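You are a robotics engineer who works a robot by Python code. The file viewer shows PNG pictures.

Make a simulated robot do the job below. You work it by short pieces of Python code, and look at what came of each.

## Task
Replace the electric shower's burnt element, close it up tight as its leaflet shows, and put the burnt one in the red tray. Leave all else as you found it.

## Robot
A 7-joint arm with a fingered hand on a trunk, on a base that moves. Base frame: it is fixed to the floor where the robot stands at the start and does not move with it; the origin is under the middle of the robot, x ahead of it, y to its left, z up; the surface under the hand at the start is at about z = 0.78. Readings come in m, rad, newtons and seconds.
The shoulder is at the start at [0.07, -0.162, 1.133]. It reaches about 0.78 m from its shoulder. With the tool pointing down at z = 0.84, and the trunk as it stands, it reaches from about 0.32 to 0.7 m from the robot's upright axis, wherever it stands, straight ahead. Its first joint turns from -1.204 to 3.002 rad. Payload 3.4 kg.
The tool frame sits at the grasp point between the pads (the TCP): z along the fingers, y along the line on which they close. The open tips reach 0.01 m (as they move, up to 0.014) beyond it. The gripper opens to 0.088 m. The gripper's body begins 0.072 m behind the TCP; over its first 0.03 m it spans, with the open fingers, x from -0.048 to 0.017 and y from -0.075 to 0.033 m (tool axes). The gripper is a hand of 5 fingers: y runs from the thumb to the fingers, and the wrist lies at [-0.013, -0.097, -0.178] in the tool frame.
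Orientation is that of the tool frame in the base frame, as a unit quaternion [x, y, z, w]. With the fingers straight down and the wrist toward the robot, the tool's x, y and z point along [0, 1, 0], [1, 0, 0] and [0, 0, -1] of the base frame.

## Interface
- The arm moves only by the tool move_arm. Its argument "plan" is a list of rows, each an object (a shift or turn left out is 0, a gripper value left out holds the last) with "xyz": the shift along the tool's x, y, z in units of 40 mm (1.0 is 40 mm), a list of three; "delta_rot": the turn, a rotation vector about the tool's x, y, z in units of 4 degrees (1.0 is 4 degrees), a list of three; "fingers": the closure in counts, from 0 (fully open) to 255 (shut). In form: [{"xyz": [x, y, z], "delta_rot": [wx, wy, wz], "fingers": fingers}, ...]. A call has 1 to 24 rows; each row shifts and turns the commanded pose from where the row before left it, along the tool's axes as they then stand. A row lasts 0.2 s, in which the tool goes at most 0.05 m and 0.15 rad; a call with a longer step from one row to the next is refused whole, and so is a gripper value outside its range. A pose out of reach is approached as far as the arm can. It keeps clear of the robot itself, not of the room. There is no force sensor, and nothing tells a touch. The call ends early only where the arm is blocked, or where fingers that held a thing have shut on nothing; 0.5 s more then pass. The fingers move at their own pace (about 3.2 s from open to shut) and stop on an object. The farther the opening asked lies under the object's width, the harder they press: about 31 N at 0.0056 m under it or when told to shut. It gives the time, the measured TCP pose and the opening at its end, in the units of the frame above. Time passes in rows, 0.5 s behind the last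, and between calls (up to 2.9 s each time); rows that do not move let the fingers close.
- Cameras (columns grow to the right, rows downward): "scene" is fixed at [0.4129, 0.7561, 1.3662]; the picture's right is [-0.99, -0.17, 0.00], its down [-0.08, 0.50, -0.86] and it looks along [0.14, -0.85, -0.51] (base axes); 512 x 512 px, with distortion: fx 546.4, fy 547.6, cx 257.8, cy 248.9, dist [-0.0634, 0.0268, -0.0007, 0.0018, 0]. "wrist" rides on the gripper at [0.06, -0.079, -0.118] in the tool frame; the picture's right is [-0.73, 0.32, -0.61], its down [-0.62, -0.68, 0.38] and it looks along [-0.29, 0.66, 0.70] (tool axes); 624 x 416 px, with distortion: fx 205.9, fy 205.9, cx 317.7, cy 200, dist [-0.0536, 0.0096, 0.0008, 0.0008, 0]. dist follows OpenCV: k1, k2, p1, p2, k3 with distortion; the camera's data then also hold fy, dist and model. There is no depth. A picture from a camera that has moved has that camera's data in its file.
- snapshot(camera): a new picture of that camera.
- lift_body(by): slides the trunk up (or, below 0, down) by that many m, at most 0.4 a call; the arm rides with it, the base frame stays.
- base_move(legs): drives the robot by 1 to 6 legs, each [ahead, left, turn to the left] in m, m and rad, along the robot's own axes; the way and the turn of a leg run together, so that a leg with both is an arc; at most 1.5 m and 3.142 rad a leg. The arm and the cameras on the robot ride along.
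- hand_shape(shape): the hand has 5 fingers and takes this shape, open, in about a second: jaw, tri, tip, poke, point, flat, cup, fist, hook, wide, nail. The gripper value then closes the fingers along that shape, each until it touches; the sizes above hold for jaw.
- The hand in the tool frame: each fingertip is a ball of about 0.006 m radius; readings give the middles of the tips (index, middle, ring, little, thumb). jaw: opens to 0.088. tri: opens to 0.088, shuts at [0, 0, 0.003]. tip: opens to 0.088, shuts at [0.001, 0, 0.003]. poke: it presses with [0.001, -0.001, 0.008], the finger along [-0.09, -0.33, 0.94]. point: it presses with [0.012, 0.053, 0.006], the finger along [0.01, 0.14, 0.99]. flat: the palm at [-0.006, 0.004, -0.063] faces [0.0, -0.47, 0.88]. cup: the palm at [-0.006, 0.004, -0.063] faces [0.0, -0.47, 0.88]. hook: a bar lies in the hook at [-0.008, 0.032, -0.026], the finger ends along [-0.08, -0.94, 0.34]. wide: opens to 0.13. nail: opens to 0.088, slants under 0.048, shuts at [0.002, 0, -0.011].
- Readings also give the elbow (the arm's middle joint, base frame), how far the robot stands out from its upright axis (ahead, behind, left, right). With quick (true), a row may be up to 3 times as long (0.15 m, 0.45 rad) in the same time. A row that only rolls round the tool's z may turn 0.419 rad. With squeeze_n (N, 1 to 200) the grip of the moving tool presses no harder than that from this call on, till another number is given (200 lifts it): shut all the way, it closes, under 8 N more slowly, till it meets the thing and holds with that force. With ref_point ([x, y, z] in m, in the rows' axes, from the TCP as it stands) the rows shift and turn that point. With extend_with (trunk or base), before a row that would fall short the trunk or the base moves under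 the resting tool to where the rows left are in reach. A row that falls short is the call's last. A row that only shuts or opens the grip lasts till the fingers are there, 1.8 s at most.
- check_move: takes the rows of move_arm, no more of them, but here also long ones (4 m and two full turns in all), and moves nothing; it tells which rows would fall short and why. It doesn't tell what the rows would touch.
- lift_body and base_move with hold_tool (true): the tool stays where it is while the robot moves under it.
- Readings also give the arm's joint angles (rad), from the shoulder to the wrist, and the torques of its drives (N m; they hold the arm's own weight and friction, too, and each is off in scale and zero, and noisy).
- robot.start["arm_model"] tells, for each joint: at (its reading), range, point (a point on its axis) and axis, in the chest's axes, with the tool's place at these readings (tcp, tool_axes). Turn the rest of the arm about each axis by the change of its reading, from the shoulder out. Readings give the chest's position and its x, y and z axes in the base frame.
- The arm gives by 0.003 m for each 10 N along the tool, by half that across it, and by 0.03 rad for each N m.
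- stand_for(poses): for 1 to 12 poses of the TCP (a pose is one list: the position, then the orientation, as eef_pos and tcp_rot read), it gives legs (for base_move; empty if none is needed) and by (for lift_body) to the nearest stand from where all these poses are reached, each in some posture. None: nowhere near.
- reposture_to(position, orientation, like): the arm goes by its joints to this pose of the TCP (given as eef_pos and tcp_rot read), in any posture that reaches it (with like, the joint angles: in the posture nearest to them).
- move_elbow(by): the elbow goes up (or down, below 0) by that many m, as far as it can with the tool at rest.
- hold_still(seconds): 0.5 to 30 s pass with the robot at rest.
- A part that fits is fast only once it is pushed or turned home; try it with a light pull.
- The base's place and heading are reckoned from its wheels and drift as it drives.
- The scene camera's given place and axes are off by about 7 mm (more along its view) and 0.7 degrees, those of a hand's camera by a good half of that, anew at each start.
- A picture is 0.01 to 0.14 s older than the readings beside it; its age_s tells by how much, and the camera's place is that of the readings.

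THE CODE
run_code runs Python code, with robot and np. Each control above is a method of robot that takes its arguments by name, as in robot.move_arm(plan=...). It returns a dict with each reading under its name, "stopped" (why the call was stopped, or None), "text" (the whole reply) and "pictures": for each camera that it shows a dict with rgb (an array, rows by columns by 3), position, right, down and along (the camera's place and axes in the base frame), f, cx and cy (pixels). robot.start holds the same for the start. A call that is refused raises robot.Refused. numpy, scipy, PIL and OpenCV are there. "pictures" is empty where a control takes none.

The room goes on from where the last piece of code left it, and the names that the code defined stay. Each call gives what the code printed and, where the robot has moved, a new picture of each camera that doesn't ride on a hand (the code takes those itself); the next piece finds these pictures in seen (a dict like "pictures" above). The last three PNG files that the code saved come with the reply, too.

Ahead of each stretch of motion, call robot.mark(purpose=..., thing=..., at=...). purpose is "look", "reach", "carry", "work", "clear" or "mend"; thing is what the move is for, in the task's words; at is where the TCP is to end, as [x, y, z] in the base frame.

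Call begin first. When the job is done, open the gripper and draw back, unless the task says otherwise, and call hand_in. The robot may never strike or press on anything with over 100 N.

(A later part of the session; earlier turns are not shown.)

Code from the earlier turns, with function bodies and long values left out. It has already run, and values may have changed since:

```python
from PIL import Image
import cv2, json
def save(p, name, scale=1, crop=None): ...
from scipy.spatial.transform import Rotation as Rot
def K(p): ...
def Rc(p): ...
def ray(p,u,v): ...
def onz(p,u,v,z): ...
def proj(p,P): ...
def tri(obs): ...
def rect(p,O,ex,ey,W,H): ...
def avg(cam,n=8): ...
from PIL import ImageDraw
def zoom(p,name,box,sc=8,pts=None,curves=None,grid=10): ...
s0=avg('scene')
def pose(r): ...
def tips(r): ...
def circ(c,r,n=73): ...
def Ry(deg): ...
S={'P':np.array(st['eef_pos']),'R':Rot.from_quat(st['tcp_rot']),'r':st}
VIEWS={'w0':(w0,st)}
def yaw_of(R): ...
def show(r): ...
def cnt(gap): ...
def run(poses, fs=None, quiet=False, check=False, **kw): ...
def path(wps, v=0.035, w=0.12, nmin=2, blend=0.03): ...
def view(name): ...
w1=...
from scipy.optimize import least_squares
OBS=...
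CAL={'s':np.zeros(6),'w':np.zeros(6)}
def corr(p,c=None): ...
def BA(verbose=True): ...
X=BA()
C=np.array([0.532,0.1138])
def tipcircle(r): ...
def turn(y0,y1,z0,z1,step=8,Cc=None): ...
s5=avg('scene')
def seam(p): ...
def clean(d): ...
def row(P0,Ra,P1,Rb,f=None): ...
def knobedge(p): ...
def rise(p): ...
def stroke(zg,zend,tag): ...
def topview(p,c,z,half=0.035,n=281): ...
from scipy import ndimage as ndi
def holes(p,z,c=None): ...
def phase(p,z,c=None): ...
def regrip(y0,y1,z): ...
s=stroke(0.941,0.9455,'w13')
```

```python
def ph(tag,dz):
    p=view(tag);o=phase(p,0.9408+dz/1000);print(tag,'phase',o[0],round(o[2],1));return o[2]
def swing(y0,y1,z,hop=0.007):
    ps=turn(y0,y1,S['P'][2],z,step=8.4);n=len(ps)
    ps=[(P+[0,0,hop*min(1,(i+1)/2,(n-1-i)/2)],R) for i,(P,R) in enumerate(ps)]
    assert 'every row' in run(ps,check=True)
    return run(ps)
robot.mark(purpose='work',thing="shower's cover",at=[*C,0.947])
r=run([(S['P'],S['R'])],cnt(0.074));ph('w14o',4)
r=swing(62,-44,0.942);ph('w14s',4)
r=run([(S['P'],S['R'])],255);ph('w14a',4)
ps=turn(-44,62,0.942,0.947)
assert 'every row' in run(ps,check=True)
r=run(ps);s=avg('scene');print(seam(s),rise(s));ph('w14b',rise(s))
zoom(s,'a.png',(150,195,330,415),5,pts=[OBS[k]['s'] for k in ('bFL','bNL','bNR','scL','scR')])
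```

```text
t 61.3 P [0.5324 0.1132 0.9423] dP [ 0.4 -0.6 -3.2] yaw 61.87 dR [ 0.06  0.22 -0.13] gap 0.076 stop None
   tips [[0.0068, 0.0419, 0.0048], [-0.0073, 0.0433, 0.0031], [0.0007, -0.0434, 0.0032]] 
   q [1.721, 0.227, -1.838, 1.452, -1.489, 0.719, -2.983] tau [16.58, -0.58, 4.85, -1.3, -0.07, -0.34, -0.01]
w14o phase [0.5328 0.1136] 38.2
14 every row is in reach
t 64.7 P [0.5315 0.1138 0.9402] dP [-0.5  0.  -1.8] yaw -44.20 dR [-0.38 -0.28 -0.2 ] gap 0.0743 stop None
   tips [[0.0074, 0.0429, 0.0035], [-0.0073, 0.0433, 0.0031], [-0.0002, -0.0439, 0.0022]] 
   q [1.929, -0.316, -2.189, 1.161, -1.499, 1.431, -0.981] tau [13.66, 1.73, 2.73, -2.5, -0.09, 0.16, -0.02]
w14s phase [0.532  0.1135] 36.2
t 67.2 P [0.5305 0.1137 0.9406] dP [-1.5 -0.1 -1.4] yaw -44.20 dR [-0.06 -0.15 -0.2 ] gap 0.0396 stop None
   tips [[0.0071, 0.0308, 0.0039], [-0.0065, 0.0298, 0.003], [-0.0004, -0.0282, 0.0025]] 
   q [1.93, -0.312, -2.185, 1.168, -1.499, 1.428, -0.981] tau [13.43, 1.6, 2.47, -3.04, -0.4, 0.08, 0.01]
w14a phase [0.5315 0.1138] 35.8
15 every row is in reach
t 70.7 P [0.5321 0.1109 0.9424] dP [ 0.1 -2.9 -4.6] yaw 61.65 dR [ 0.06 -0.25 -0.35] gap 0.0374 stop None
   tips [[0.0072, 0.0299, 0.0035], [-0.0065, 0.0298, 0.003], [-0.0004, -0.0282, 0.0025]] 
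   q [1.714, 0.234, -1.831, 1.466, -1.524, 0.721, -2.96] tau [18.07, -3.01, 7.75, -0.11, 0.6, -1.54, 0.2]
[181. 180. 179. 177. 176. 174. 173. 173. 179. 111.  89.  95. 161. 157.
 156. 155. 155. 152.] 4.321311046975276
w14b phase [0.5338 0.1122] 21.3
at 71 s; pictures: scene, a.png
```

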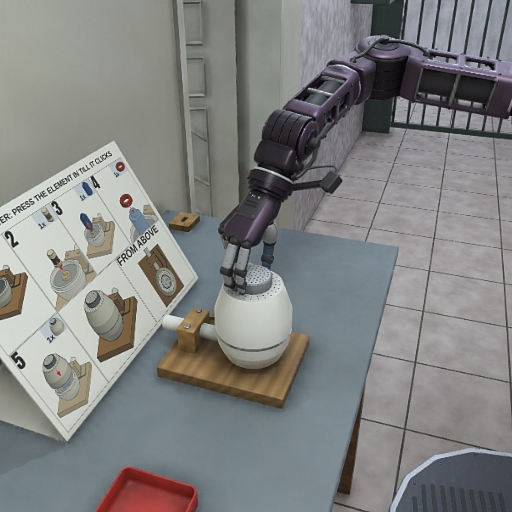

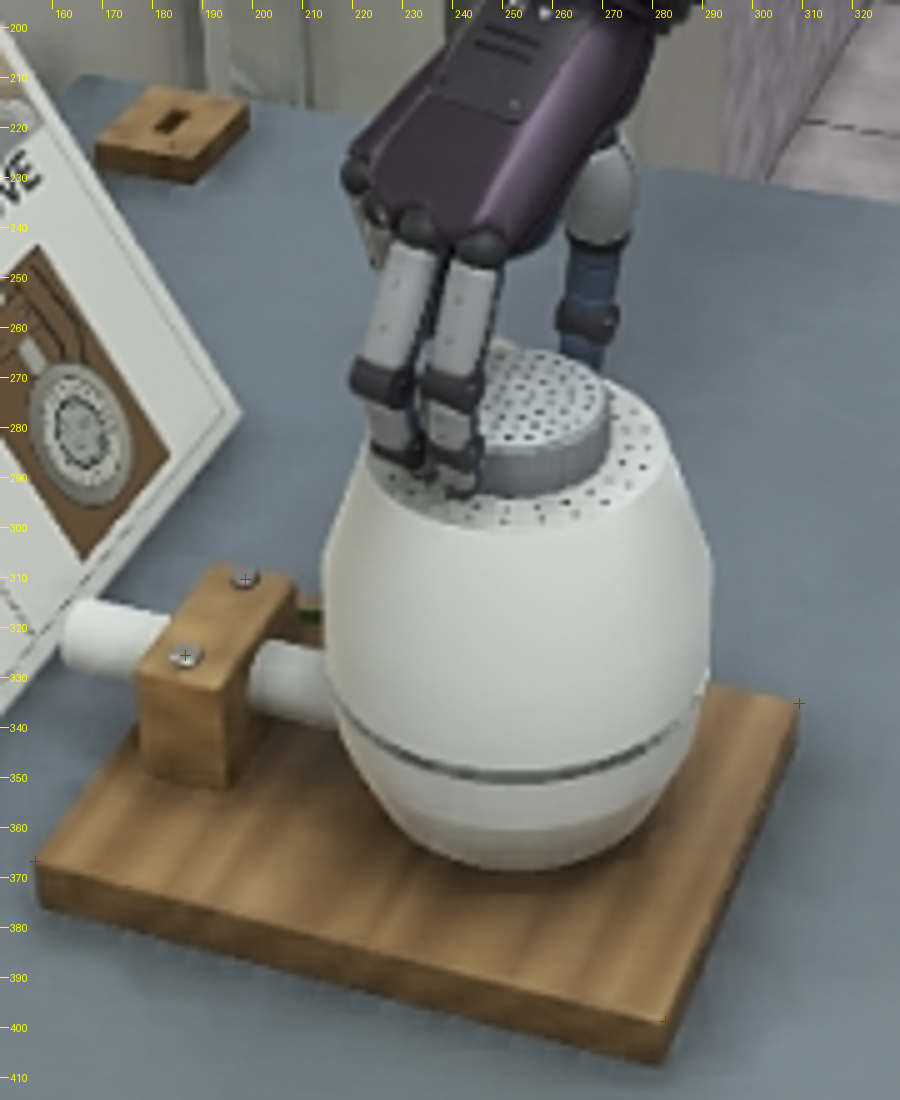

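```python
def stroke2(zg,ze,tag,dz):
    robot.mark(purpose='work',thing="shower's cover",at=[*C,ze])
    r=run([(S['P'],S['R'])],cnt(0.074),quiet=True)
    r=swing(62,-44,zg)
    r=run([(S['P'],S['R'])],255);ph(tag+'a',dz)
    ps=turn(-44,62,zg,ze)
    assert 'every row' in run(ps,check=True)
    r=run(ps);s=avg('scene');print(seam(s),rise(s));ph(tag+'b',rise(s))
    zoom(s,'a.png',(150,195,330,415),5,pts=[OBS[k]['s'] for k in ('bFL','bNL','bNR','scL','scR')])
    return s
s=stroke2(0.943,0.9485,'w15',4.5)
```

```text
14 every row is in reach
t 76.1 P [0.5327 0.1147 0.941 ] dP [ 0.7  0.9 -2. ] yaw -44.10 dR [-0.32 -0.13 -0.1 ] gap 0.0735 stop None
   tips [[0.0074, 0.0429, 0.0032], [-0.007, 0.0427, 0.0033], [0.0001, -0.0433, 0.0023]] 
   q [1.946, -0.325, -2.211, 1.162, -1.471, 1.41, -0.988] tau [13.58, 1.75, 2.45, -2.33, -0.22, 0.2, 0.01]
t 78.1 P [0.5309 0.1137 0.9413] dP [-1.1 -0.1 -1.7] yaw -44.35 dR [ 0.    0.   -0.35] gap 0.0392 stop None
   tips [[0.0092, 0.0292, 0.0034], [-0.0075, 0.0303, 0.0031], [0.0003, -0.0281, 0.0017]] 
   q [1.946, -0.321, -2.21, 1.164, -1.468, 1.408, -0.988] tau [13.13, 1.85, 2.29, -3.13, -0.47, 0.14, -0.12]
w15a phase [0.5312 0.1125] 21.7
15 every row is in reach
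t 81.7 P [0.5333 0.112  0.9433] dP [ 1.3 -1.8 -5.2] yaw 62.12 dR [-0.08  0.14  0.12] gap 0.0376 stop None
   tips [[0.0064, 0.0305, 0.0034], [-0.0079, 0.0281, 0.0033], [0.0013, -0.0297, 0.0033]] 
   q [1.709, 0.232, -1.817, 1.456, -1.51, 0.737, -2.985] tau [18.89, -2.05, 7.65, -0.7, 0.48, -1.22, 0.12]
[180. 180. 179. 177. 175. 174. 174. 177. 143.  99.  96.  99. 160. 157.
 156. 155. 153. 152.] 5.429049593700039
w15b phase [0.5339 0.1128] 6.0
at 82 s; pictures: scene, a.png
```

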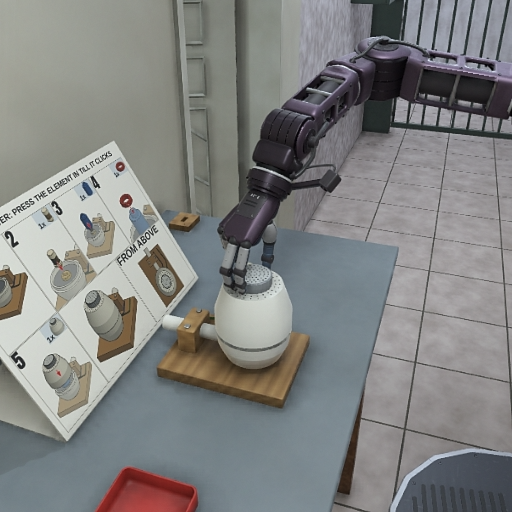

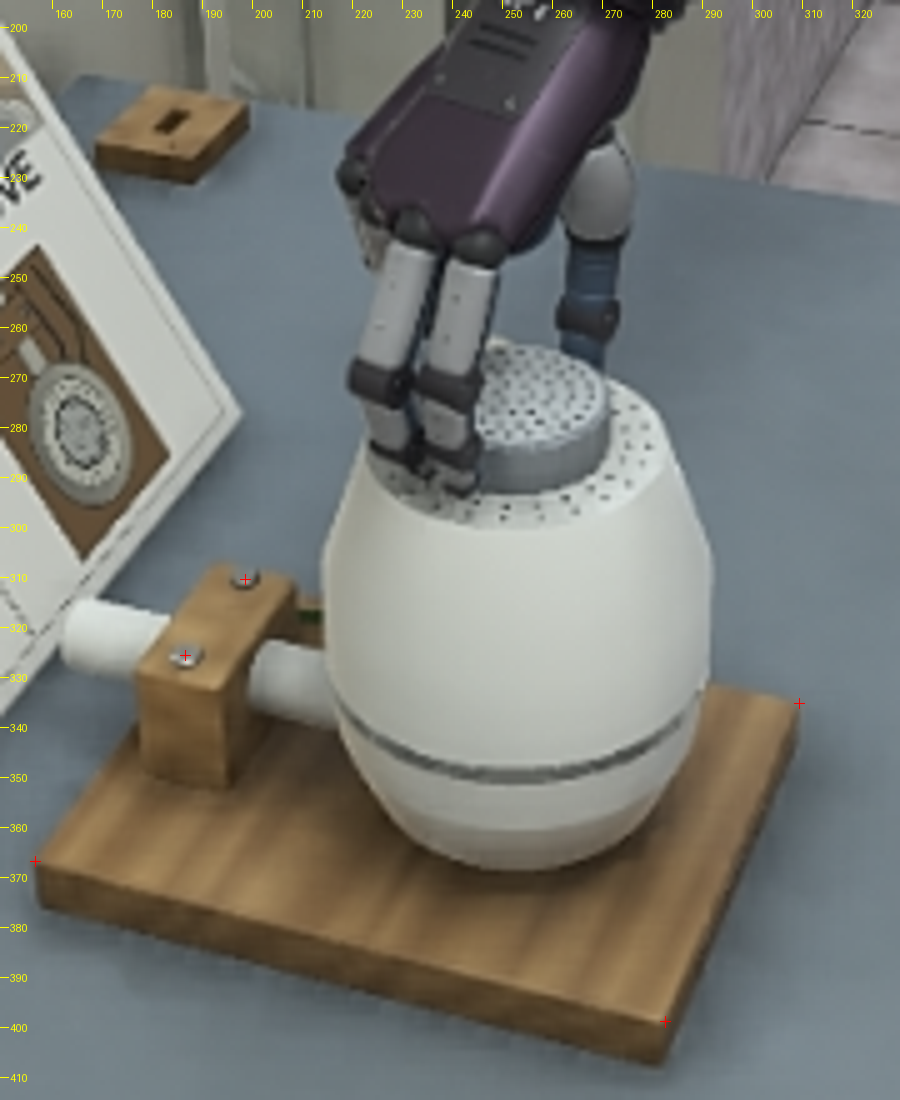

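```python
s=stroke2(0.944,0.9495,'w16',5.4)
```

```text
14 every row is in reach
t 87.7 P [0.5314 0.1144 0.9433] dP [-0.6  0.6 -0.7] yaw -43.99 dR [0.   0.   0.01] gap 0.0742 stop None
   tips [[0.0065, 0.0424, 0.0031], [-0.0076, 0.0438, 0.0035], [-0.0004, -0.0441, 0.003]] 
   q [1.948, -0.318, -2.203, 1.168, -1.475, 1.41, -0.988] tau [14.27, 1.87, 2.88, -2.93, -0.47, 0.13, 0.04]
t 89.9 P [0.5327 0.1137 0.9422] dP [ 0.7 -0.1 -1.8] yaw -43.99 dR [0.11 0.04 0.01] gap 0.0381 stop None
   tips [[0.0078, 0.0289, 0.0031], [-0.0071, 0.0293, 0.0032], [-0.0011, -0.0295, 0.0034]] 
   q [1.946, -0.316, -2.203, 1.166, -1.475, 1.41, -0.99] tau [13.92, 1.13, 2.52, -3.05, -0.41, 0.28, -0.09]
w16a phase [0.5308 0.1126] 6.9
15 every row is in reach
t 93.3 P [0.5329 0.1129 0.9443] dP [ 0.9 -0.9 -5.2] yaw 61.76 dR [-0.22  0.06 -0.24] gap 0.037 stop None
   tips [[0.0078, 0.0289, 0.0031], [-0.0068, 0.0289, 0.0036], [0.001, -0.0293, 0.0031]] 
   q [1.716, 0.232, -1.822, 1.463, -1.517, 0.735, -2.965] tau [20.5, -2.02, 8.59, -1.27, 0.36, -1.5, 0.16]
[180. 179. 178. 177. 175. 174. 174. 180. 105.  85. 102. 102. 160. 157.
 156. 155. 152. 152.] 6.206845321547442
w16b phase [0.5333 0.1124] 52.0
at 93 s; pictures: scene, a.png
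```

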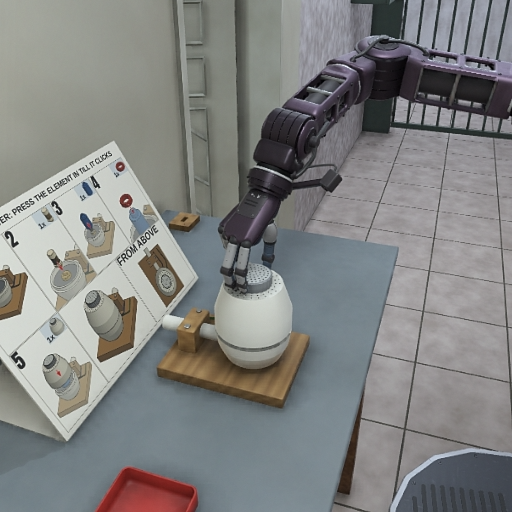

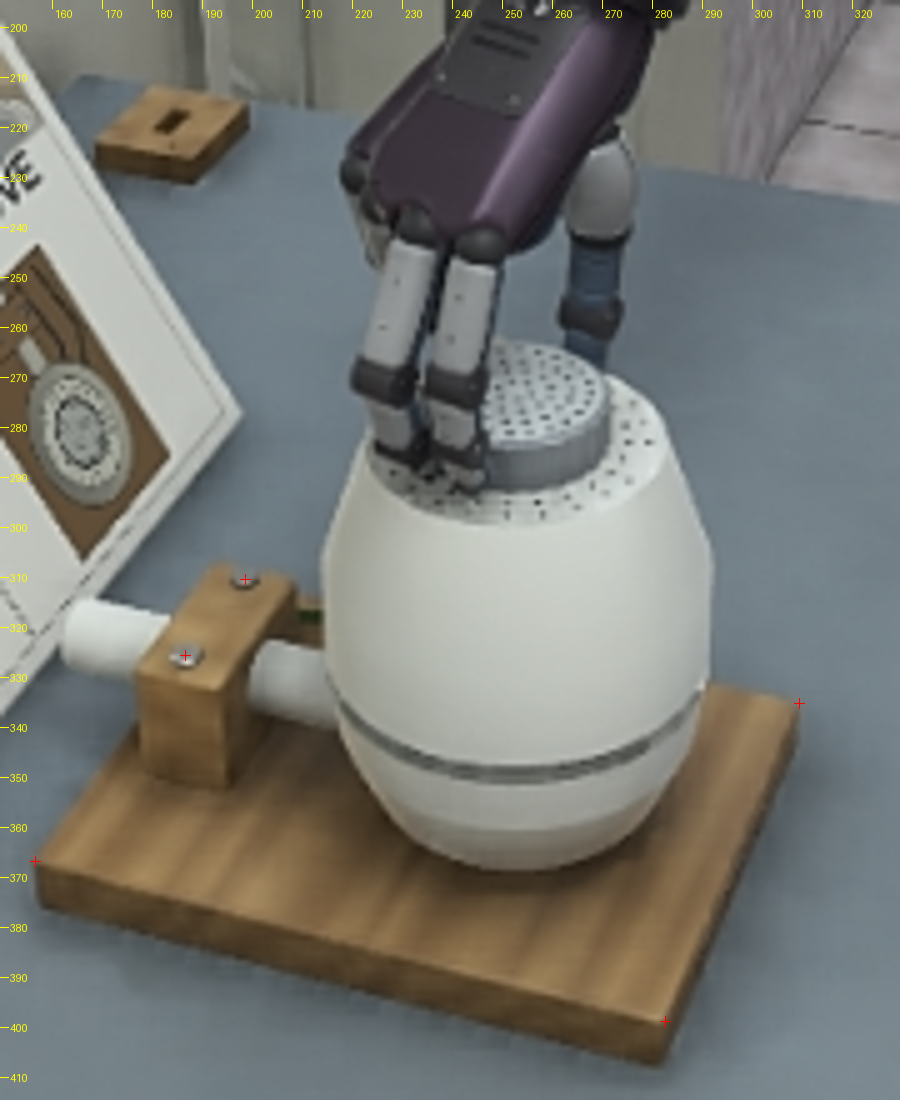

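```python
s=stroke2(0.945,0.950,'w17',6.25)
```

```text
14 every row is in reach
t 98.5 P [0.5316 0.1149 0.9449] dP [-0.4  1.1 -0.1] yaw -44.10 dR [ 0.04 -0.11 -0.1 ] gap 0.0759 stop None
   tips [[0.0073, 0.0425, 0.0037], [-0.0073, 0.0435, 0.0034], [0.0002, -0.0435, 0.0027]] 
   q [1.957, -0.319, -2.206, 1.168, -1.461, 1.408, -0.99] tau [14.16, 1.45, 2.9, -3.04, -0.58, 0.26, -0.09]
t 100.8 P [0.5311 0.1147 0.9444] dP [-0.9  0.9 -0.6] yaw -43.84 dR [0.11 0.04 0.16] gap 0.0387 stop None
   tips [[0.009, 0.0296, 0.0029], [-0.007, 0.0298, 0.003], [-0.0003, -0.0279, 0.0023]] 
   q [1.955, -0.319, -2.206, 1.171, -1.464, 1.407, -0.991] tau [15.82, 2.16, 2.96, -4.07, -0.68, 0.19, 0.03]
w17a phase [0.5324 0.1131] 51.8
15 every row is in reach
t 104.3 P [0.5325 0.1122 0.9466] dP [ 0.5 -1.6 -3.4] yaw 61.98 dR [-0.14 -0.08 -0.02] gap 0.037 stop None
   tips [[0.0068, 0.0293, 0.0031], [-0.0086, 0.0295, 0.0038], [-0.0003, -0.0295, 0.0029]] 
   q [1.716, 0.23, -1.82, 1.459, -1.508, 0.738, -2.978] tau [20.46, -2.89, 8.36, -0.67, 0.49, -1.62, 0.21]
[180. 179. 178. 176. 175. 174. 177. 153.  82.  99. 108. 108. 159. 157.
 156. 154. 153. 152.] 7.057346637998802
w17b phase [0.5337 0.1137] 36.5
at 104 s; pictures: scene, a.png
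```

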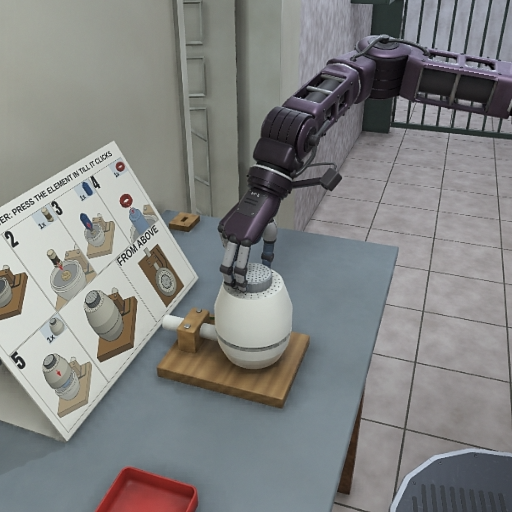

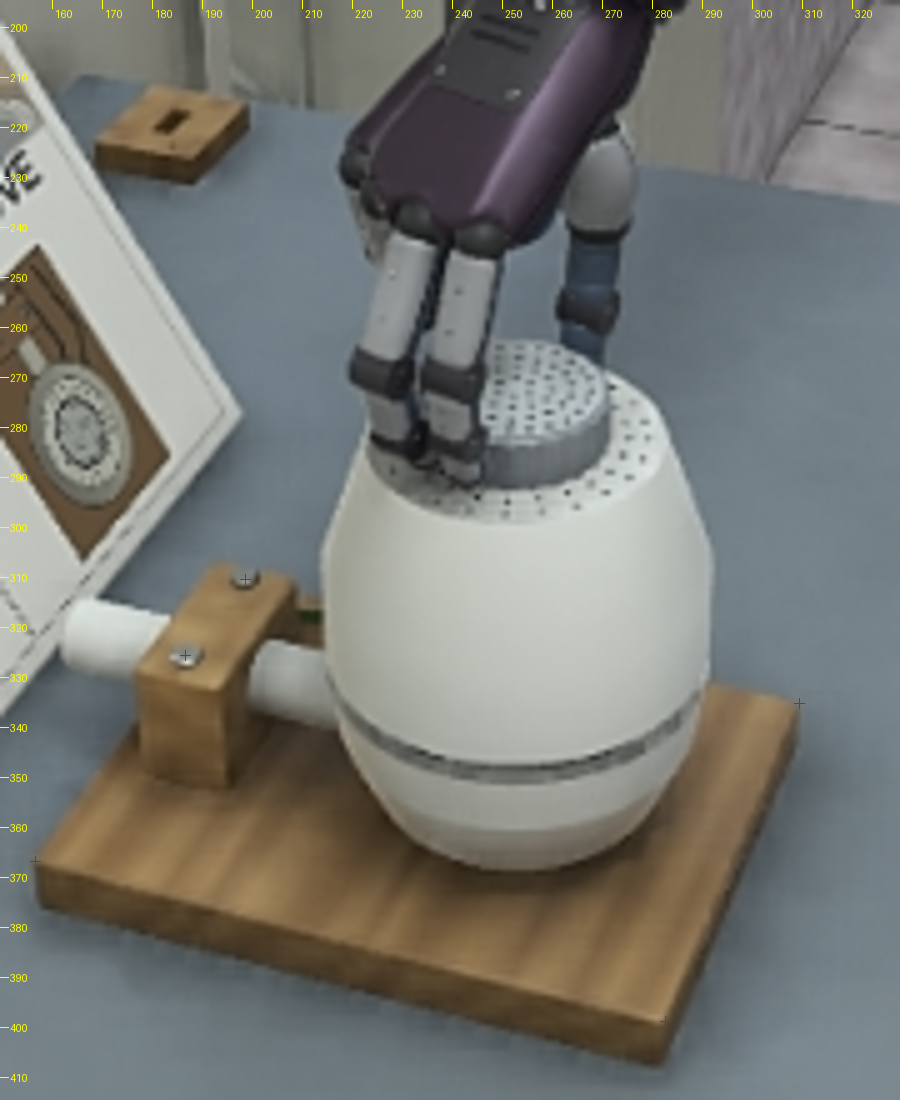

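```python
s=stroke2(0.9455,0.9505,'w18',7.1)
```

```text
14 every row is in reach
t 109.8 P [0.5311 0.1131 0.9454] dP [-0.9 -0.7 -0.1] yaw -44.10 dR [ 0.11  0.04 -0.1 ] gap 0.0751 stop None
   tips [[0.008, 0.0428, 0.004], [-0.0073, 0.0432, 0.003], [0.0005, -0.0442, 0.0033]] 
   q [1.962, -0.319, -2.213, 1.173, -1.456, 1.401, -0.99] tau [15.21, 2.07, 2.99, -3.25, -0.54, 0.2, -0.01]
t 111.7 P [0.5313 0.1136 0.9452] dP [-0.7 -0.2 -0.3] yaw -43.95 dR [ 0.15 -0.06  0.05] gap 0.0386 stop None
   tips [[0.0081, 0.0296, 0.0025], [-0.0091, 0.0285, 0.0031], [0.0001, -0.028, 0.002]] 
   q [1.962, -0.319, -2.213, 1.171, -1.456, 1.401, -0.991] tau [15.32, 1.59, 2.99, -3.07, -0.55, 0.26, 0.0]
w18a phase [0.5312 0.1135] 36.9
15 every row is in reach
t 115.2 P [0.5328 0.1127 0.9463] dP [ 0.8 -1.1 -4.2] yaw 61.98 dR [-0.06  0.25 -0.02] gap 0.0367 stop None
   tips [[0.0084, 0.0293, 0.0037], [-0.0073, 0.0282, 0.0032], [-0.0003, -0.029, 0.0033]] 
   q [1.719, 0.234, -1.817, 1.463, -1.501, 0.738, -2.979] tau [22.61, -0.42, 8.93, -1.85, 0.16, -1.56, 0.09]
[179. 178. 177. 176. 174. 173. 175. 136.  82. 111. 117. 117. 158. 156.
 156. 154. 153. 152.] 7.499325855819339
w18b phase [0.5345 0.1135] 22.5
at 115 s; pictures: scene, a.png
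```

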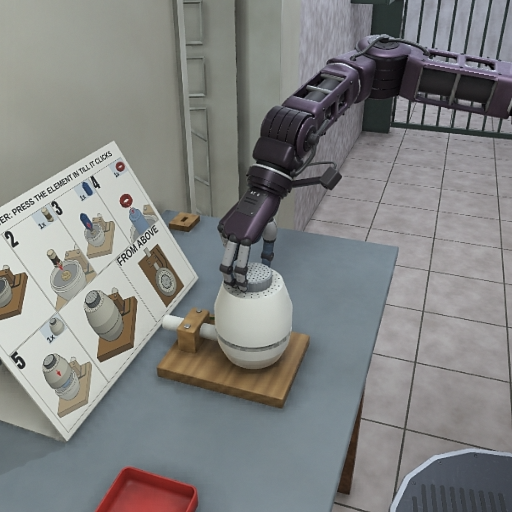

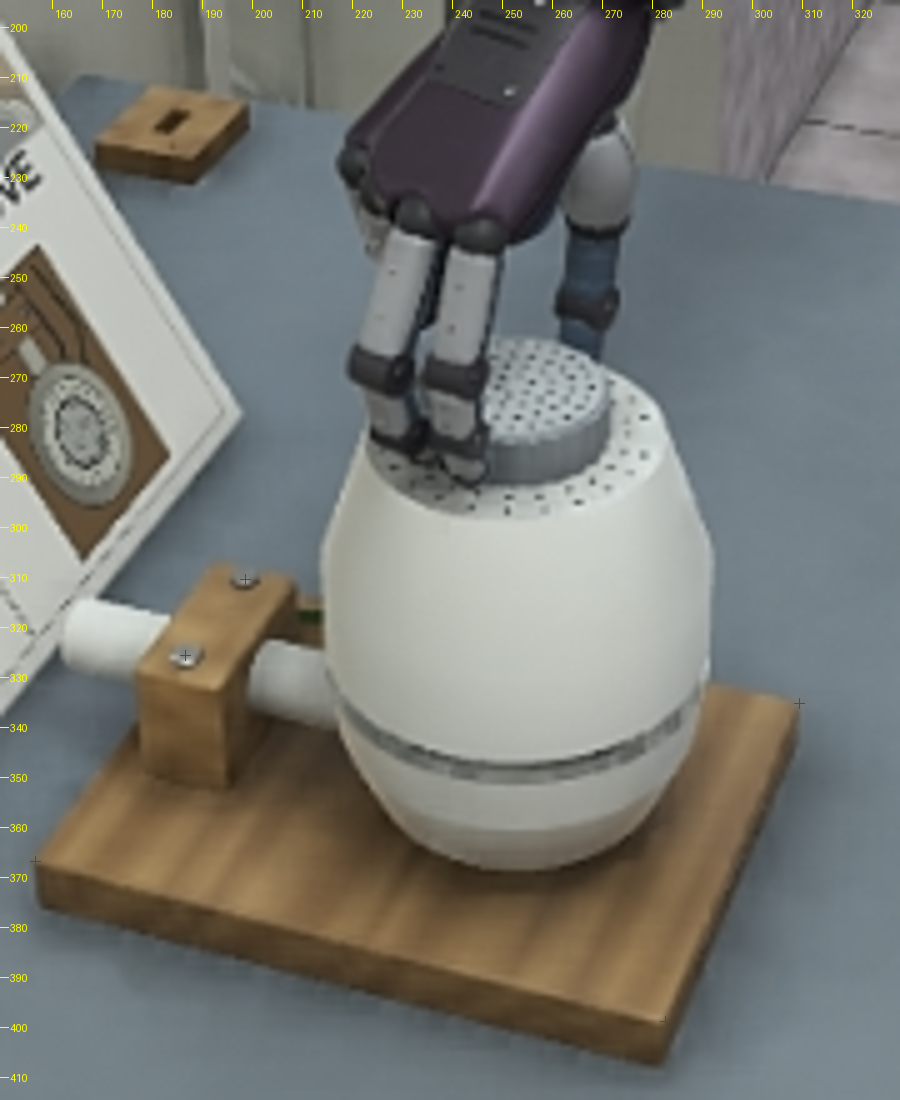

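```python
s=stroke2(0.9465,0.951,'w19',7.9)
```

```text
14 every row is in reach
t 119.8 P [0.5322 0.1141 0.947 ] dP [0.2 0.3 0.5] yaw -44.10 dR [ 0.21  0.09 -0.1 ] gap 0.0734 stop None
   tips [[0.007, 0.0434, 0.004], [-0.0081, 0.0432, 0.0027], [0.0005, -0.0442, 0.0017]] 
   q [1.963, -0.318, -2.204, 1.166, -1.456, 1.41, -0.998] tau [14.96, 1.32, 2.85, -3.33, -0.55, 0.29, -0.07]
t 121.8 P [0.5308 0.1157 0.946 ] dP [-1.2  1.9 -0.5] yaw -43.84 dR [0.06 0.15 0.16] gap 0.0393 stop None
   tips [[0.0083, 0.03, 0.003], [-0.0075, 0.0311, 0.0035], [0.0001, -0.0283, 0.0024]] 
   q [1.962, -0.319, -2.203, 1.166, -1.459, 1.41, -1.0] tau [14.97, 2.07, 2.6, -3.31, -0.5, 0.21, -0.06]
w19a phase [0.5318 0.1116] 22.1
15 every row is in reach
t 125.2 P [0.5327 0.1127 0.9479] dP [ 0.7 -1.1 -3.1] yaw 61.87 dR [ 0.28  0.17 -0.13] gap 0.0369 stop None
   tips [[0.0082, 0.0296, 0.004], [-0.0085, 0.0306, 0.0029], [0.0002, -0.0285, 0.0018]] 
   q [1.712, 0.236, -1.808, 1.459, -1.506, 0.744, -2.981] tau [20.52, -0.93, 7.92, -2.44, -0.23, -1.47, 0.04]
[179. 178. 176. 175. 174. 175. 168. 104.  94. 117. 121. 121. 158. 156.
 154. 153. 153. 152.] 8.135297541513134
w19b phase [0.5355 0.1133] 8.7
at 125 s; pictures: scene, a.png
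```

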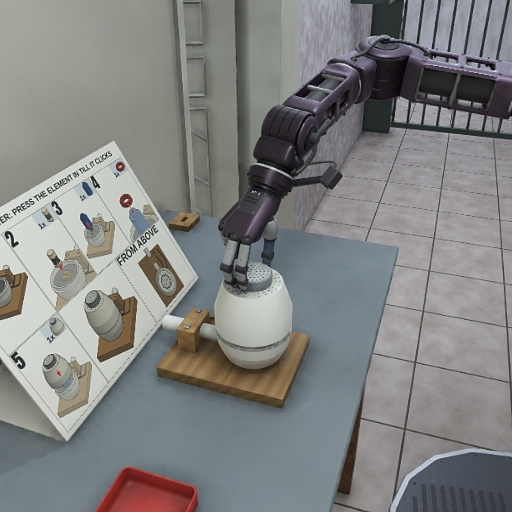

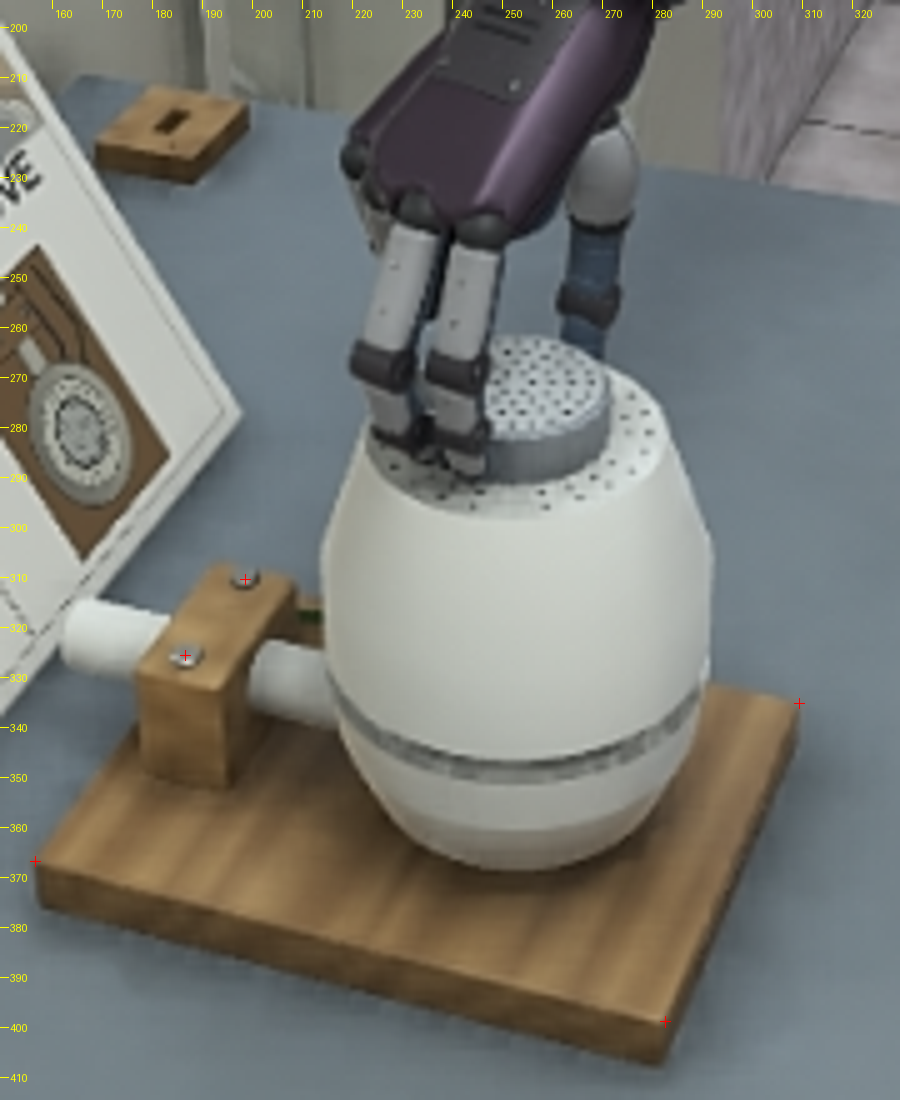

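```python
sc=corr(s0)
print(proj(sc,[[*C,0.924],[*C,0.934]]), proj(sc,[[C[0]-0.01,C[1]+0.054,0.847],[C[0]-0.01,C[1]+0.054,0.857]]))
def seamprof(p,r=0.0545,zs=np.arange(0.838,0.866,0.0005)):
    q=corr(p);a=np.radians(np.linspace(60,140,81));g=p['rgb'].astype(np.float32).mean(2);o=[]
    for z in zs:
        uv=proj(q,np.stack([C[0]+r*np.cos(a),C[1]+r*np.sin(a),0*a+z],1));o.append(ndi.map_coordinates(g,uv[:,::-1].T,order=1).mean())
    return zs,np.array(o)
def seamz(p):
    zs,o=seamprof(p);d=np.diff(o);k=np.argmax(d);lo,hi=max(k-3,0),k+4;w=np.clip(d[lo:hi],0,None);return ((zs[:-1]+0.00025)[lo:hi]*w).sum()/w.sum()
for p in (s0,s5,s): print(seamprof(p)[1].round(0),seamz(p))
s19=s
s=stroke2(0.947,0.9515,'w20',8.7);print(seamz(s));s20=s
```

```text
[[252.8524 286.5226]
 [252.8078 280.707 ]] [[253.3949 353.1523]
 [253.3503 347.7436]]
[149. 149. 150. 150. 150. 151. 151. 151. 151. 152. 152. 152. 152. 152.
 152. 152. 152. 152. 152. 152. 153. 154. 156. 159. 163. 167. 168. 169.
 169. 169. 169. 169. 169. 170. 170. 170. 171. 171. 171. 172. 172. 172.
 172. 173. 173. 173. 174. 174. 174. 175. 175. 175. 176. 176. 176. 177.
 177.] 0.8496870198490598
[149. 149. 150. 150. 150. 151. 151. 151. 151. 151. 152. 152. 152. 152.
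 152. 153. 153. 153. 153. 152. 150. 146. 140. 133. 130. 131. 142. 153.
 163. 169. 171. 171. 170. 170. 170. 170. 170. 171. 171. 171. 172. 172.
 172. 172. 173. 173. 173. 174. 174. 174. 175. 175. 175. 176. 176. 176.
 177.] 0.8514015428782722
[147. 147. 148. 148. 148. 149. 149. 149. 149. 149. 150. 150. 150. 151.
 151. 151. 152. 152. 152. 151. 150. 147. 141. 134. 126. 119. 116. 114.
 114. 113. 113. 111. 108. 104.  99.  93.  89.  88.  89.  95. 106. 123.
 141. 157. 167. 171. 173. 173. 172. 172. 171. 171. 172. 172. 172. 173.
 173.] 0.8586961664311719
14 every row is in reach
t 130.0 P [0.5329 0.113  0.9485] dP [ 0.9 -0.8  1.5] yaw -44.31 dR [ 0.04 -0.11 -0.31] gap 0.0743 stop None
   tips [[0.0078, 0.0427, 0.0042], [-0.0081, 0.0434, 0.0043], [0.0, -0.0433, 0.0022]] 
   q [1.951, -0.312, -2.192, 1.164, -1.475, 1.421, -0.993] tau [14.44, 1.43, 2.97, -3.23, -0.6, 0.23, -0.04]
t 132.1 P [0.5328 0.1132 0.9482] dP [ 0.8 -0.6  1.2] yaw -43.95 dR [ 0.15 -0.06  0.05] gap 0.0383 stop None
   tips [[0.0075, 0.0295, 0.0029], [-0.0068, 0.0293, 0.0028], [-0.0007, -0.029, 0.0032]] 
   q [1.951, -0.312, -2.19, 1.164, -1.475, 1.419, -0.995] tau [15.16, 1.92, 2.87, -3.33, -0.43, 0.28, -0.13]
w20a phase [0.5319 0.112 ] 8.3
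15 every row is in reach
t 135.5 P [0.5321 0.1148 0.9517] dP [0.1 1.  0.2] yaw 62.12 dR [0.28 0.17 0.12] gap 0.0372 stop None
   tips [[0.0078, 0.0286, 0.0028], [-0.0065, 0.0301, 0.003], [-0.0007, -0.029, 0.0032]] 
   q [1.719, 0.234, -1.808, 1.452, -1.491, 0.744, -2.99] tau [16.36, -0.15, 5.45, -1.63, -0.13, -0.42, -0.03]
[178. 177. 176. 176. 181. 100. 110. 112. 112. 127. 130. 130. 157. 154.
 154. 155. 155. 154.] 12.368040150309733
w20b phase [0.5365 0.1133] 56.2
0.8623038520314135
at 136 s; pictures: scene, a.png
```

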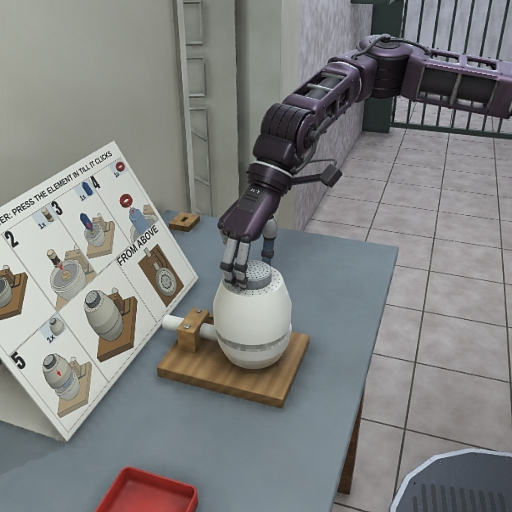

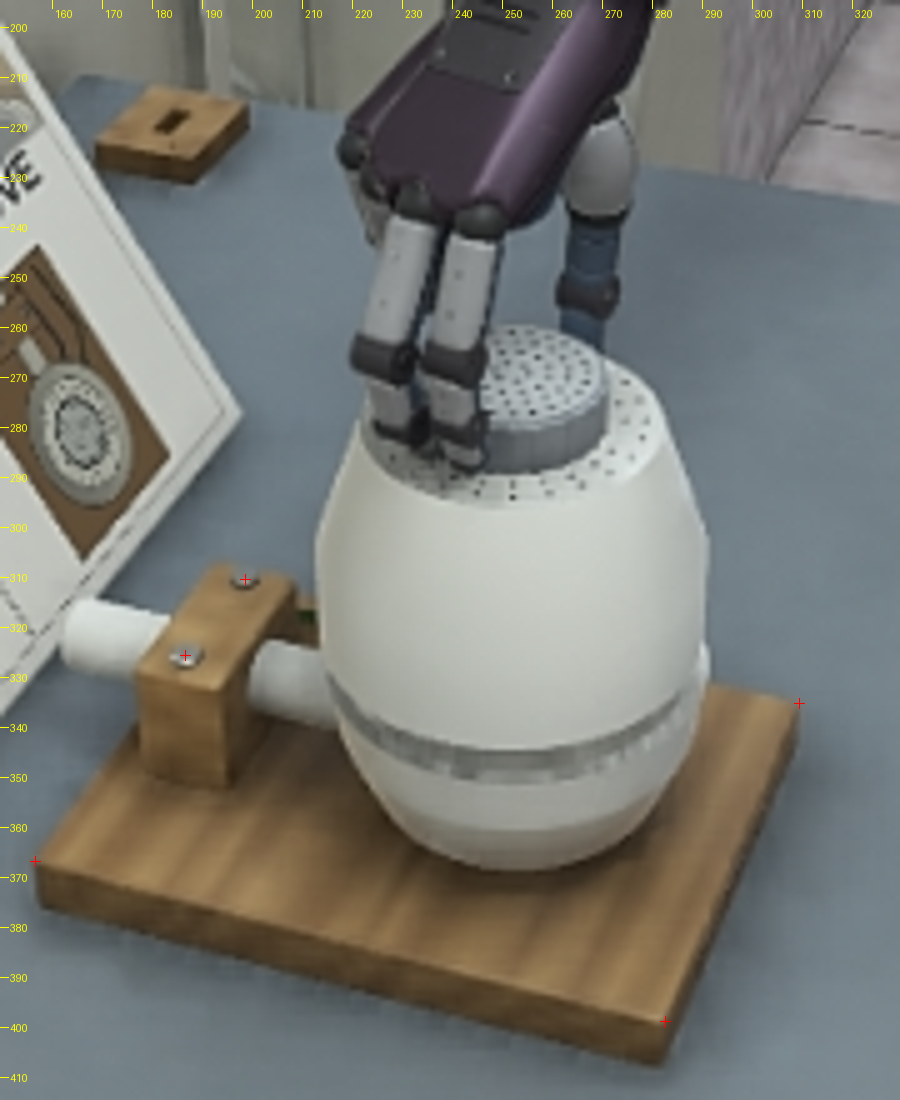

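```python
def patches(items,name,h=12,sc=10,cols=5):
    # items: (label, picture, (u,v))
    n=len(items);W=(2*h+1)*sc;im=Image.new('RGB',(cols*(W+4),((n-1)//cols+1)*(W+4)))
    d=ImageDraw.Draw(im)
    for i,(lab,p,(u,v)) in enumerate(items):
        M=np.array([[1/sc,0,u-(W-1)/2/sc],[0,1/sc,v-(W-1)/2/sc]])
        a=cv2.warpAffine(p['rgb'],M,(W,W),flags=cv2.INTER_CUBIC|cv2.WARP_INVERSE_MAP)
        x,y=(i%cols)*(W+4),(i//cols)*(W+4);im.paste(Image.fromarray(a),(x,y))
        c=(W-1)/2
        d.line([(x+c-4,y+c),(x+c+4,y+c)],fill=(255,0,0));d.line([(x+c,y+c-4),(x+c,y+c+4)],fill=(255,0,0))
        d.text((x+2,y+2),'%s %.1f %.1f'%(lab,u,v),fill=(255,255,0))
    im.save(name)
items=[]
for k,ns in [('w2',['knob','scL','scR','bFL','bFR','bNL','lBR','lTR','lBL','el']),('w4',['scL','bFL','bNL','lTR','lBL']),('w5',['bNL','bNR','bFR'])]:
    for n in ns: items.append((k+' '+n,VIEWS[k][0],proj(corr(VIEWS[k][0]),X[n])[0]))
patches(items,'a.png')
for it in items: print(it[0],it[2].round(1))
```

```text
w2 knob [316.7 235.3]
w2 scL [239.  174.3]
w2 scR [271.  180.3]
w2 bFL [183.6 164.4]
w2 bFR [286.2 182.7]
w2 bNL [169.5 350.8]
w2 lBR [327.4 172.5]
w2 lTR [412.4  18.1]
w2 lBL [ 2.4 91.6]
w2 el [354.4 209.1]
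w4 scL [266.3 179.9]
w4 bFL [224.3 161.7]
w4 bNL [141.5 319.3]
w4 lTR [458.7  87.8]
w4 lBL [126.5  80.3]
w5 bNL [203.1 194.6]
w5 bNR [146.5 334.2]
w5 bFR [320.4 342.2]
at 136 s; pictures: a.png
```

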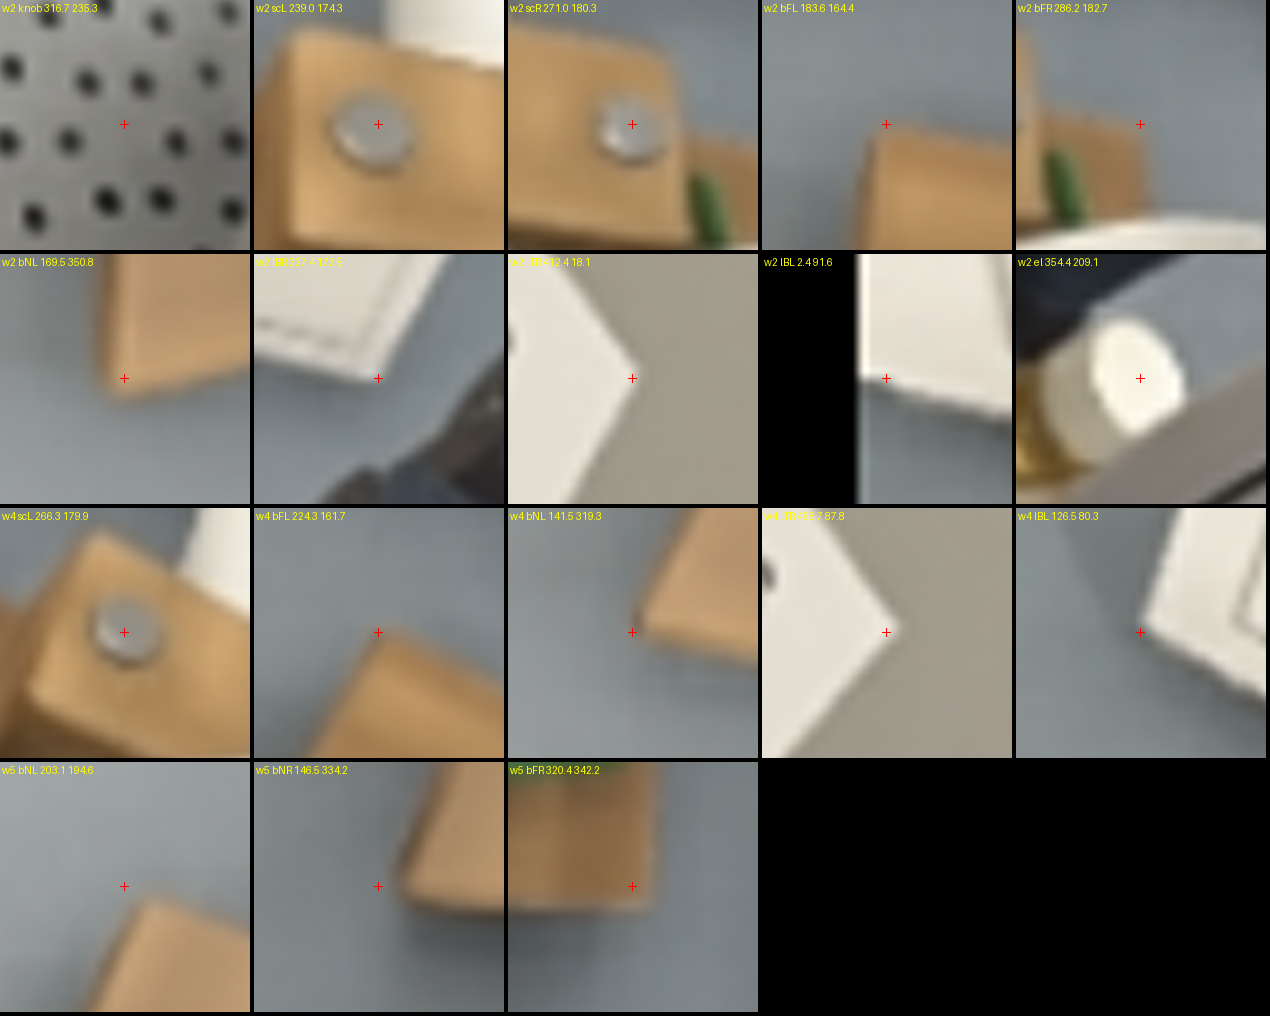

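```python
add={'w2':{'knob':(316.7,237.1),'scL':(238.5,174.9),'scR':(271,180.9),'bFL':(182.8,164.5),'bFR':(286.5,183),'bNL':(167.9,352.8),'lBR':(327.2,173),'lTR':(413.3,17.5),'el':(354.2,209.1)},
'w4':{'scL':(266.5,179.8),'bFL':(224.8,161.3),'bNL':(142.1,319.6),'lTR':(460.2,87.4),'lBL':(126.8,80.1)},
'w5':{'bNL':(205.5,195.4),'bNR':(148.7,335.3),'bFR':(322.4,344.6)}}
for k in add:
    for n in add[k]: OBS[n][k]=add[k][n]
KN=[]
for k,dz in [('w3',0),('w4',.15),('w5',.9),('w6',.9),('w7',.45),('w8',1.3),('w9a',.75),('w9b',1.65),('w10a',1.1),('w10b',2.0),('w11a',1.6),('w11b',2.5),('w12a',2.1),('w12b',3),('w13a',2.75),('w13b',3.65),('w14o',3.65),('w14s',3.65),('w14a',3.65),('w14b',4.5),('w15a',4.5),('w15b',5.4),('w16a',5.4),('w16b',6.25),('w17a',6.25),('w17b',7.1),('w18a',7.1),('w18b',8),('w19a',8),('w19b',8.9),('w20a',8.9)]:
    z=0.9408+dz/1000;cc=phase(VIEWS[k][0],z)[0];KN.append((k,dz/1000,proj(corr(VIEWS[k][0]),[*cc,z])[0]))
def shiftcam(q,d,P):
    q=dict(q);Rr=Rot.from_rotvec(d[3:]);q['position']=P+Rr.apply(q['position']-P)+d[:3]
    for a in ('right','down','along'): q[a]=Rr.apply(q[a])
    return q
DV={}
def BA():
    names=list(OBS);g=lambda k:s0 if k=='s' else VIEWS[k][0]
    vs=sorted({k for n in names for k in OBS[n]}-{'s'});N=len(names)
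    X0=np.array([tri([(g(k),*uv) for k,uv in OBS[n].items()])[0] for n in names])
    def res(x):
        D=dict(zip(vs,x[13+3*N:].reshape(-1,6)))
        cams={k:shiftcam(corr(g(k),x[6:12]),D[k],pose(VIEWS[k][1])[0]) for k in vs};cams['s']=corr(s0,x[:6])
        X=dict(zip(names,x[13:13+3*N].reshape(-1,3)));e=[]
        for n in names:
            for k,uv in OBS[n].items(): e+=list((proj(cams[k],X[n])[0]-uv)/0.4)
        e+=list(x[:3]/0.005)+list(x[3:6]/0.008)+list(x[6:9]/0.003)+list(x[9:12]/0.005)
        for k in vs: e+=list(D[k][:3]/0.0008)+list(D[k][3:]/0.0025)
        zs=[X[n][2] for n in ('bFL','bFR','bNL','bNR')];e+=list((zs-np.mean(zs))/0.0004)
        for k,dz,uv in KN:
            if k in cams: e+=list((proj(cams[k],X['knob']+[0,0,dz])[0]-uv)/0.4)
            else: e+=list((proj(corr(g(k),x[6:12]),X['knob']+[0,0,dz])[0]-uv)/1.2)
        e+=list((X['knob'][:2]-[0.5328,0.1132])/0.0006)+[(x[12]-0.001)/0.0015]
        P,R=pose(VIEWS['w1'][1]);T=P+R.apply(np.array([[0.0072,0.0419,0.0037+x[12]],[-0.0072,0.0418,0.0038+x[12]]]))
        e+=list(((proj(corr(w1,x[6:12]),T)-[[318.3,197.5],[330.5,207.3]])/1.0).ravel())
        e+=list(((proj(cams['s'],T+D['w1'][:3])-[[233.6,240.4],[242.3,237.4]])/0.6).ravel())
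        return np.array(e)
    so=least_squares(res,np.r_[CAL['s'],CAL['w'],0.001,X0.ravel(),np.zeros(6*len(vs))],loss='soft_l1',x_scale=0.01,max_nfev=25)
    CAL['s'],CAL['w']=so.x[:6],so.x[6:12];X=dict(zip(names,so.x[13:13+3*N].reshape(-1,3)))
    DV.update(zip(vs,so.x[13+3*N:].reshape(-1,6)))
    sd=np.sqrt(np.diag(np.linalg.inv(so.jac.T@so.jac)))
    print(CAL,so.x[12],'rms',np.sqrt(np.mean(so.fun**2)),'sd',sd[:13])
    for i,n in enumerate(names): print(n,X[n],sd[13+3*i:16+3*i])
    print(DV)
    return X
X=BA()
sc=corr(s0)
def zat(p,u,v,xy):
    o,d=ray(p,u,v);t=((np.array(xy)-o[:2])@d[:2])/(d[:2]@d[:2]);return (o+t*d)
print('table',zat(sc,282,407.5,X['bNL'][:2]),zat(sc,157.5,375.7,X['bFL'][:2]))
C=X['knob'][:2].copy();print(C,'seam',seamz(s0),seamz(s19),seamz(s20))
```

```text
{'s': array([ 0.0004, -0.0035,  0.0064,  0.0019, -0.0044,  0.0006]), 'w': array([ 0.0019, -0.0004,  0.0011, -0.0007,  0.004 ,  0.0013])} 0.001152943516492507 rms 0.5413500074367278 sd [0.0029 0.0031 0.0037 0.0036 0.0036 0.0028 0.0011 0.0007 0.0013 0.0027
 0.0029 0.0026 0.0014]
knob [0.5326 0.1136 0.9431] [0.0002 0.0003 0.0015]
scL [0.6345 0.1179 0.8451] [0.0007 0.0006 0.0018]
scR [0.6274 0.0768 0.8453] [0.0007 0.0007 0.0018]
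bFL [0.6717 0.1658 0.7987] [0.0009 0.0007 0.0019]
bFR [0.6479 0.0187 0.7988] [0.0009 0.001  0.0019]
bNL [0.4761 0.1984 0.7988] [0.0006 0.0006 0.0019]
bNR [0.452  0.0512 0.7986] [0.0006 0.0007 0.0019]
lBR [ 0.6802 -0.1027  0.7862] [0.0013 0.0016 0.0024]
lTR [ 0.8276 -0.1273  1.0445] [0.0018 0.0016 0.0019]
lBL [0.7502 0.31   0.7841] [0.0014 0.0012 0.0021]
el [ 0.5796 -0.0859  0.8333] [0.0009 0.0012 0.0021]
{'w0': array([-0.0001,  0.    ,  0.0004,  0.0005,  0.0001, -0.0003]), 'w1': array([-0.0004, -0.    ,  0.0004, -0.001 ,  0.0002, -0.001 ]), 'w2': array([ 0.0007, -0.0013,  0.0001, -0.0007,  0.0006, -0.0003]), 'w4': array([-0.0002, -0.0003, -0.0002,  0.0009,  0.0003, -0.0006]), 'w5': array([-0.0013,  0.0004, -0.0008,  0.0005,  0.0001,  0.0024])}
table [0.476  0.1984 0.782 ] [0.6721 0.166  0.7808]
[0.5326 0.1136] seam 0.8524576365786148 0.8613299487512396 0.8647768749680725
at 136 s; pictures: none, as the robot has not moved
```

```python
COV=np.array([0.415,-0.19])
P=S['P'].copy()
up=path([((*P[:2],0.97),Ry(62)),((*P[:2],1.04),Ry(48))],v=0.016)
t=run(up,check=True)
sv=dict(S);S['P'],S['R']=up[-1]
ca=path([((0.47,-0.04,1.04),Ry(25)),((*COV,0.96),Ry(5)),((*COV,0.875),Ry(5))],v=0.035)
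S.update(sv)
run(up+ca,check=True)
if 'every row' in t:
    robot.mark(purpose='carry',thing="shower's cover",at=[*COV,0.868])
    r=run(up)
    s=avg('scene');w=view('w21');zoom(s,'a.png',(170,150,340,400),4);save(w,'b.png',2)
```

```text
7 every row is in reach
21 every row is in reach
t 137.9 P [0.5316 0.1153 1.0401] dP [-0.4  1.5  0.1] yaw 48.06 dR [-0.21  0.08  0.06] gap 0.0372 stop None
   tips [[0.0076, 0.0288, 0.0032], [-0.0069, 0.0291, 0.0033], [0.0028, -0.0286, 0.0029]] 
   q [1.941, 0.211, -1.805, 1.492, -1.492, 0.871, -2.642] tau [15.69, -0.43, 4.8, -2.69, -0.33, -0.47, 0.01]
at 138 s; pictures: scene, a.png, b.png
```

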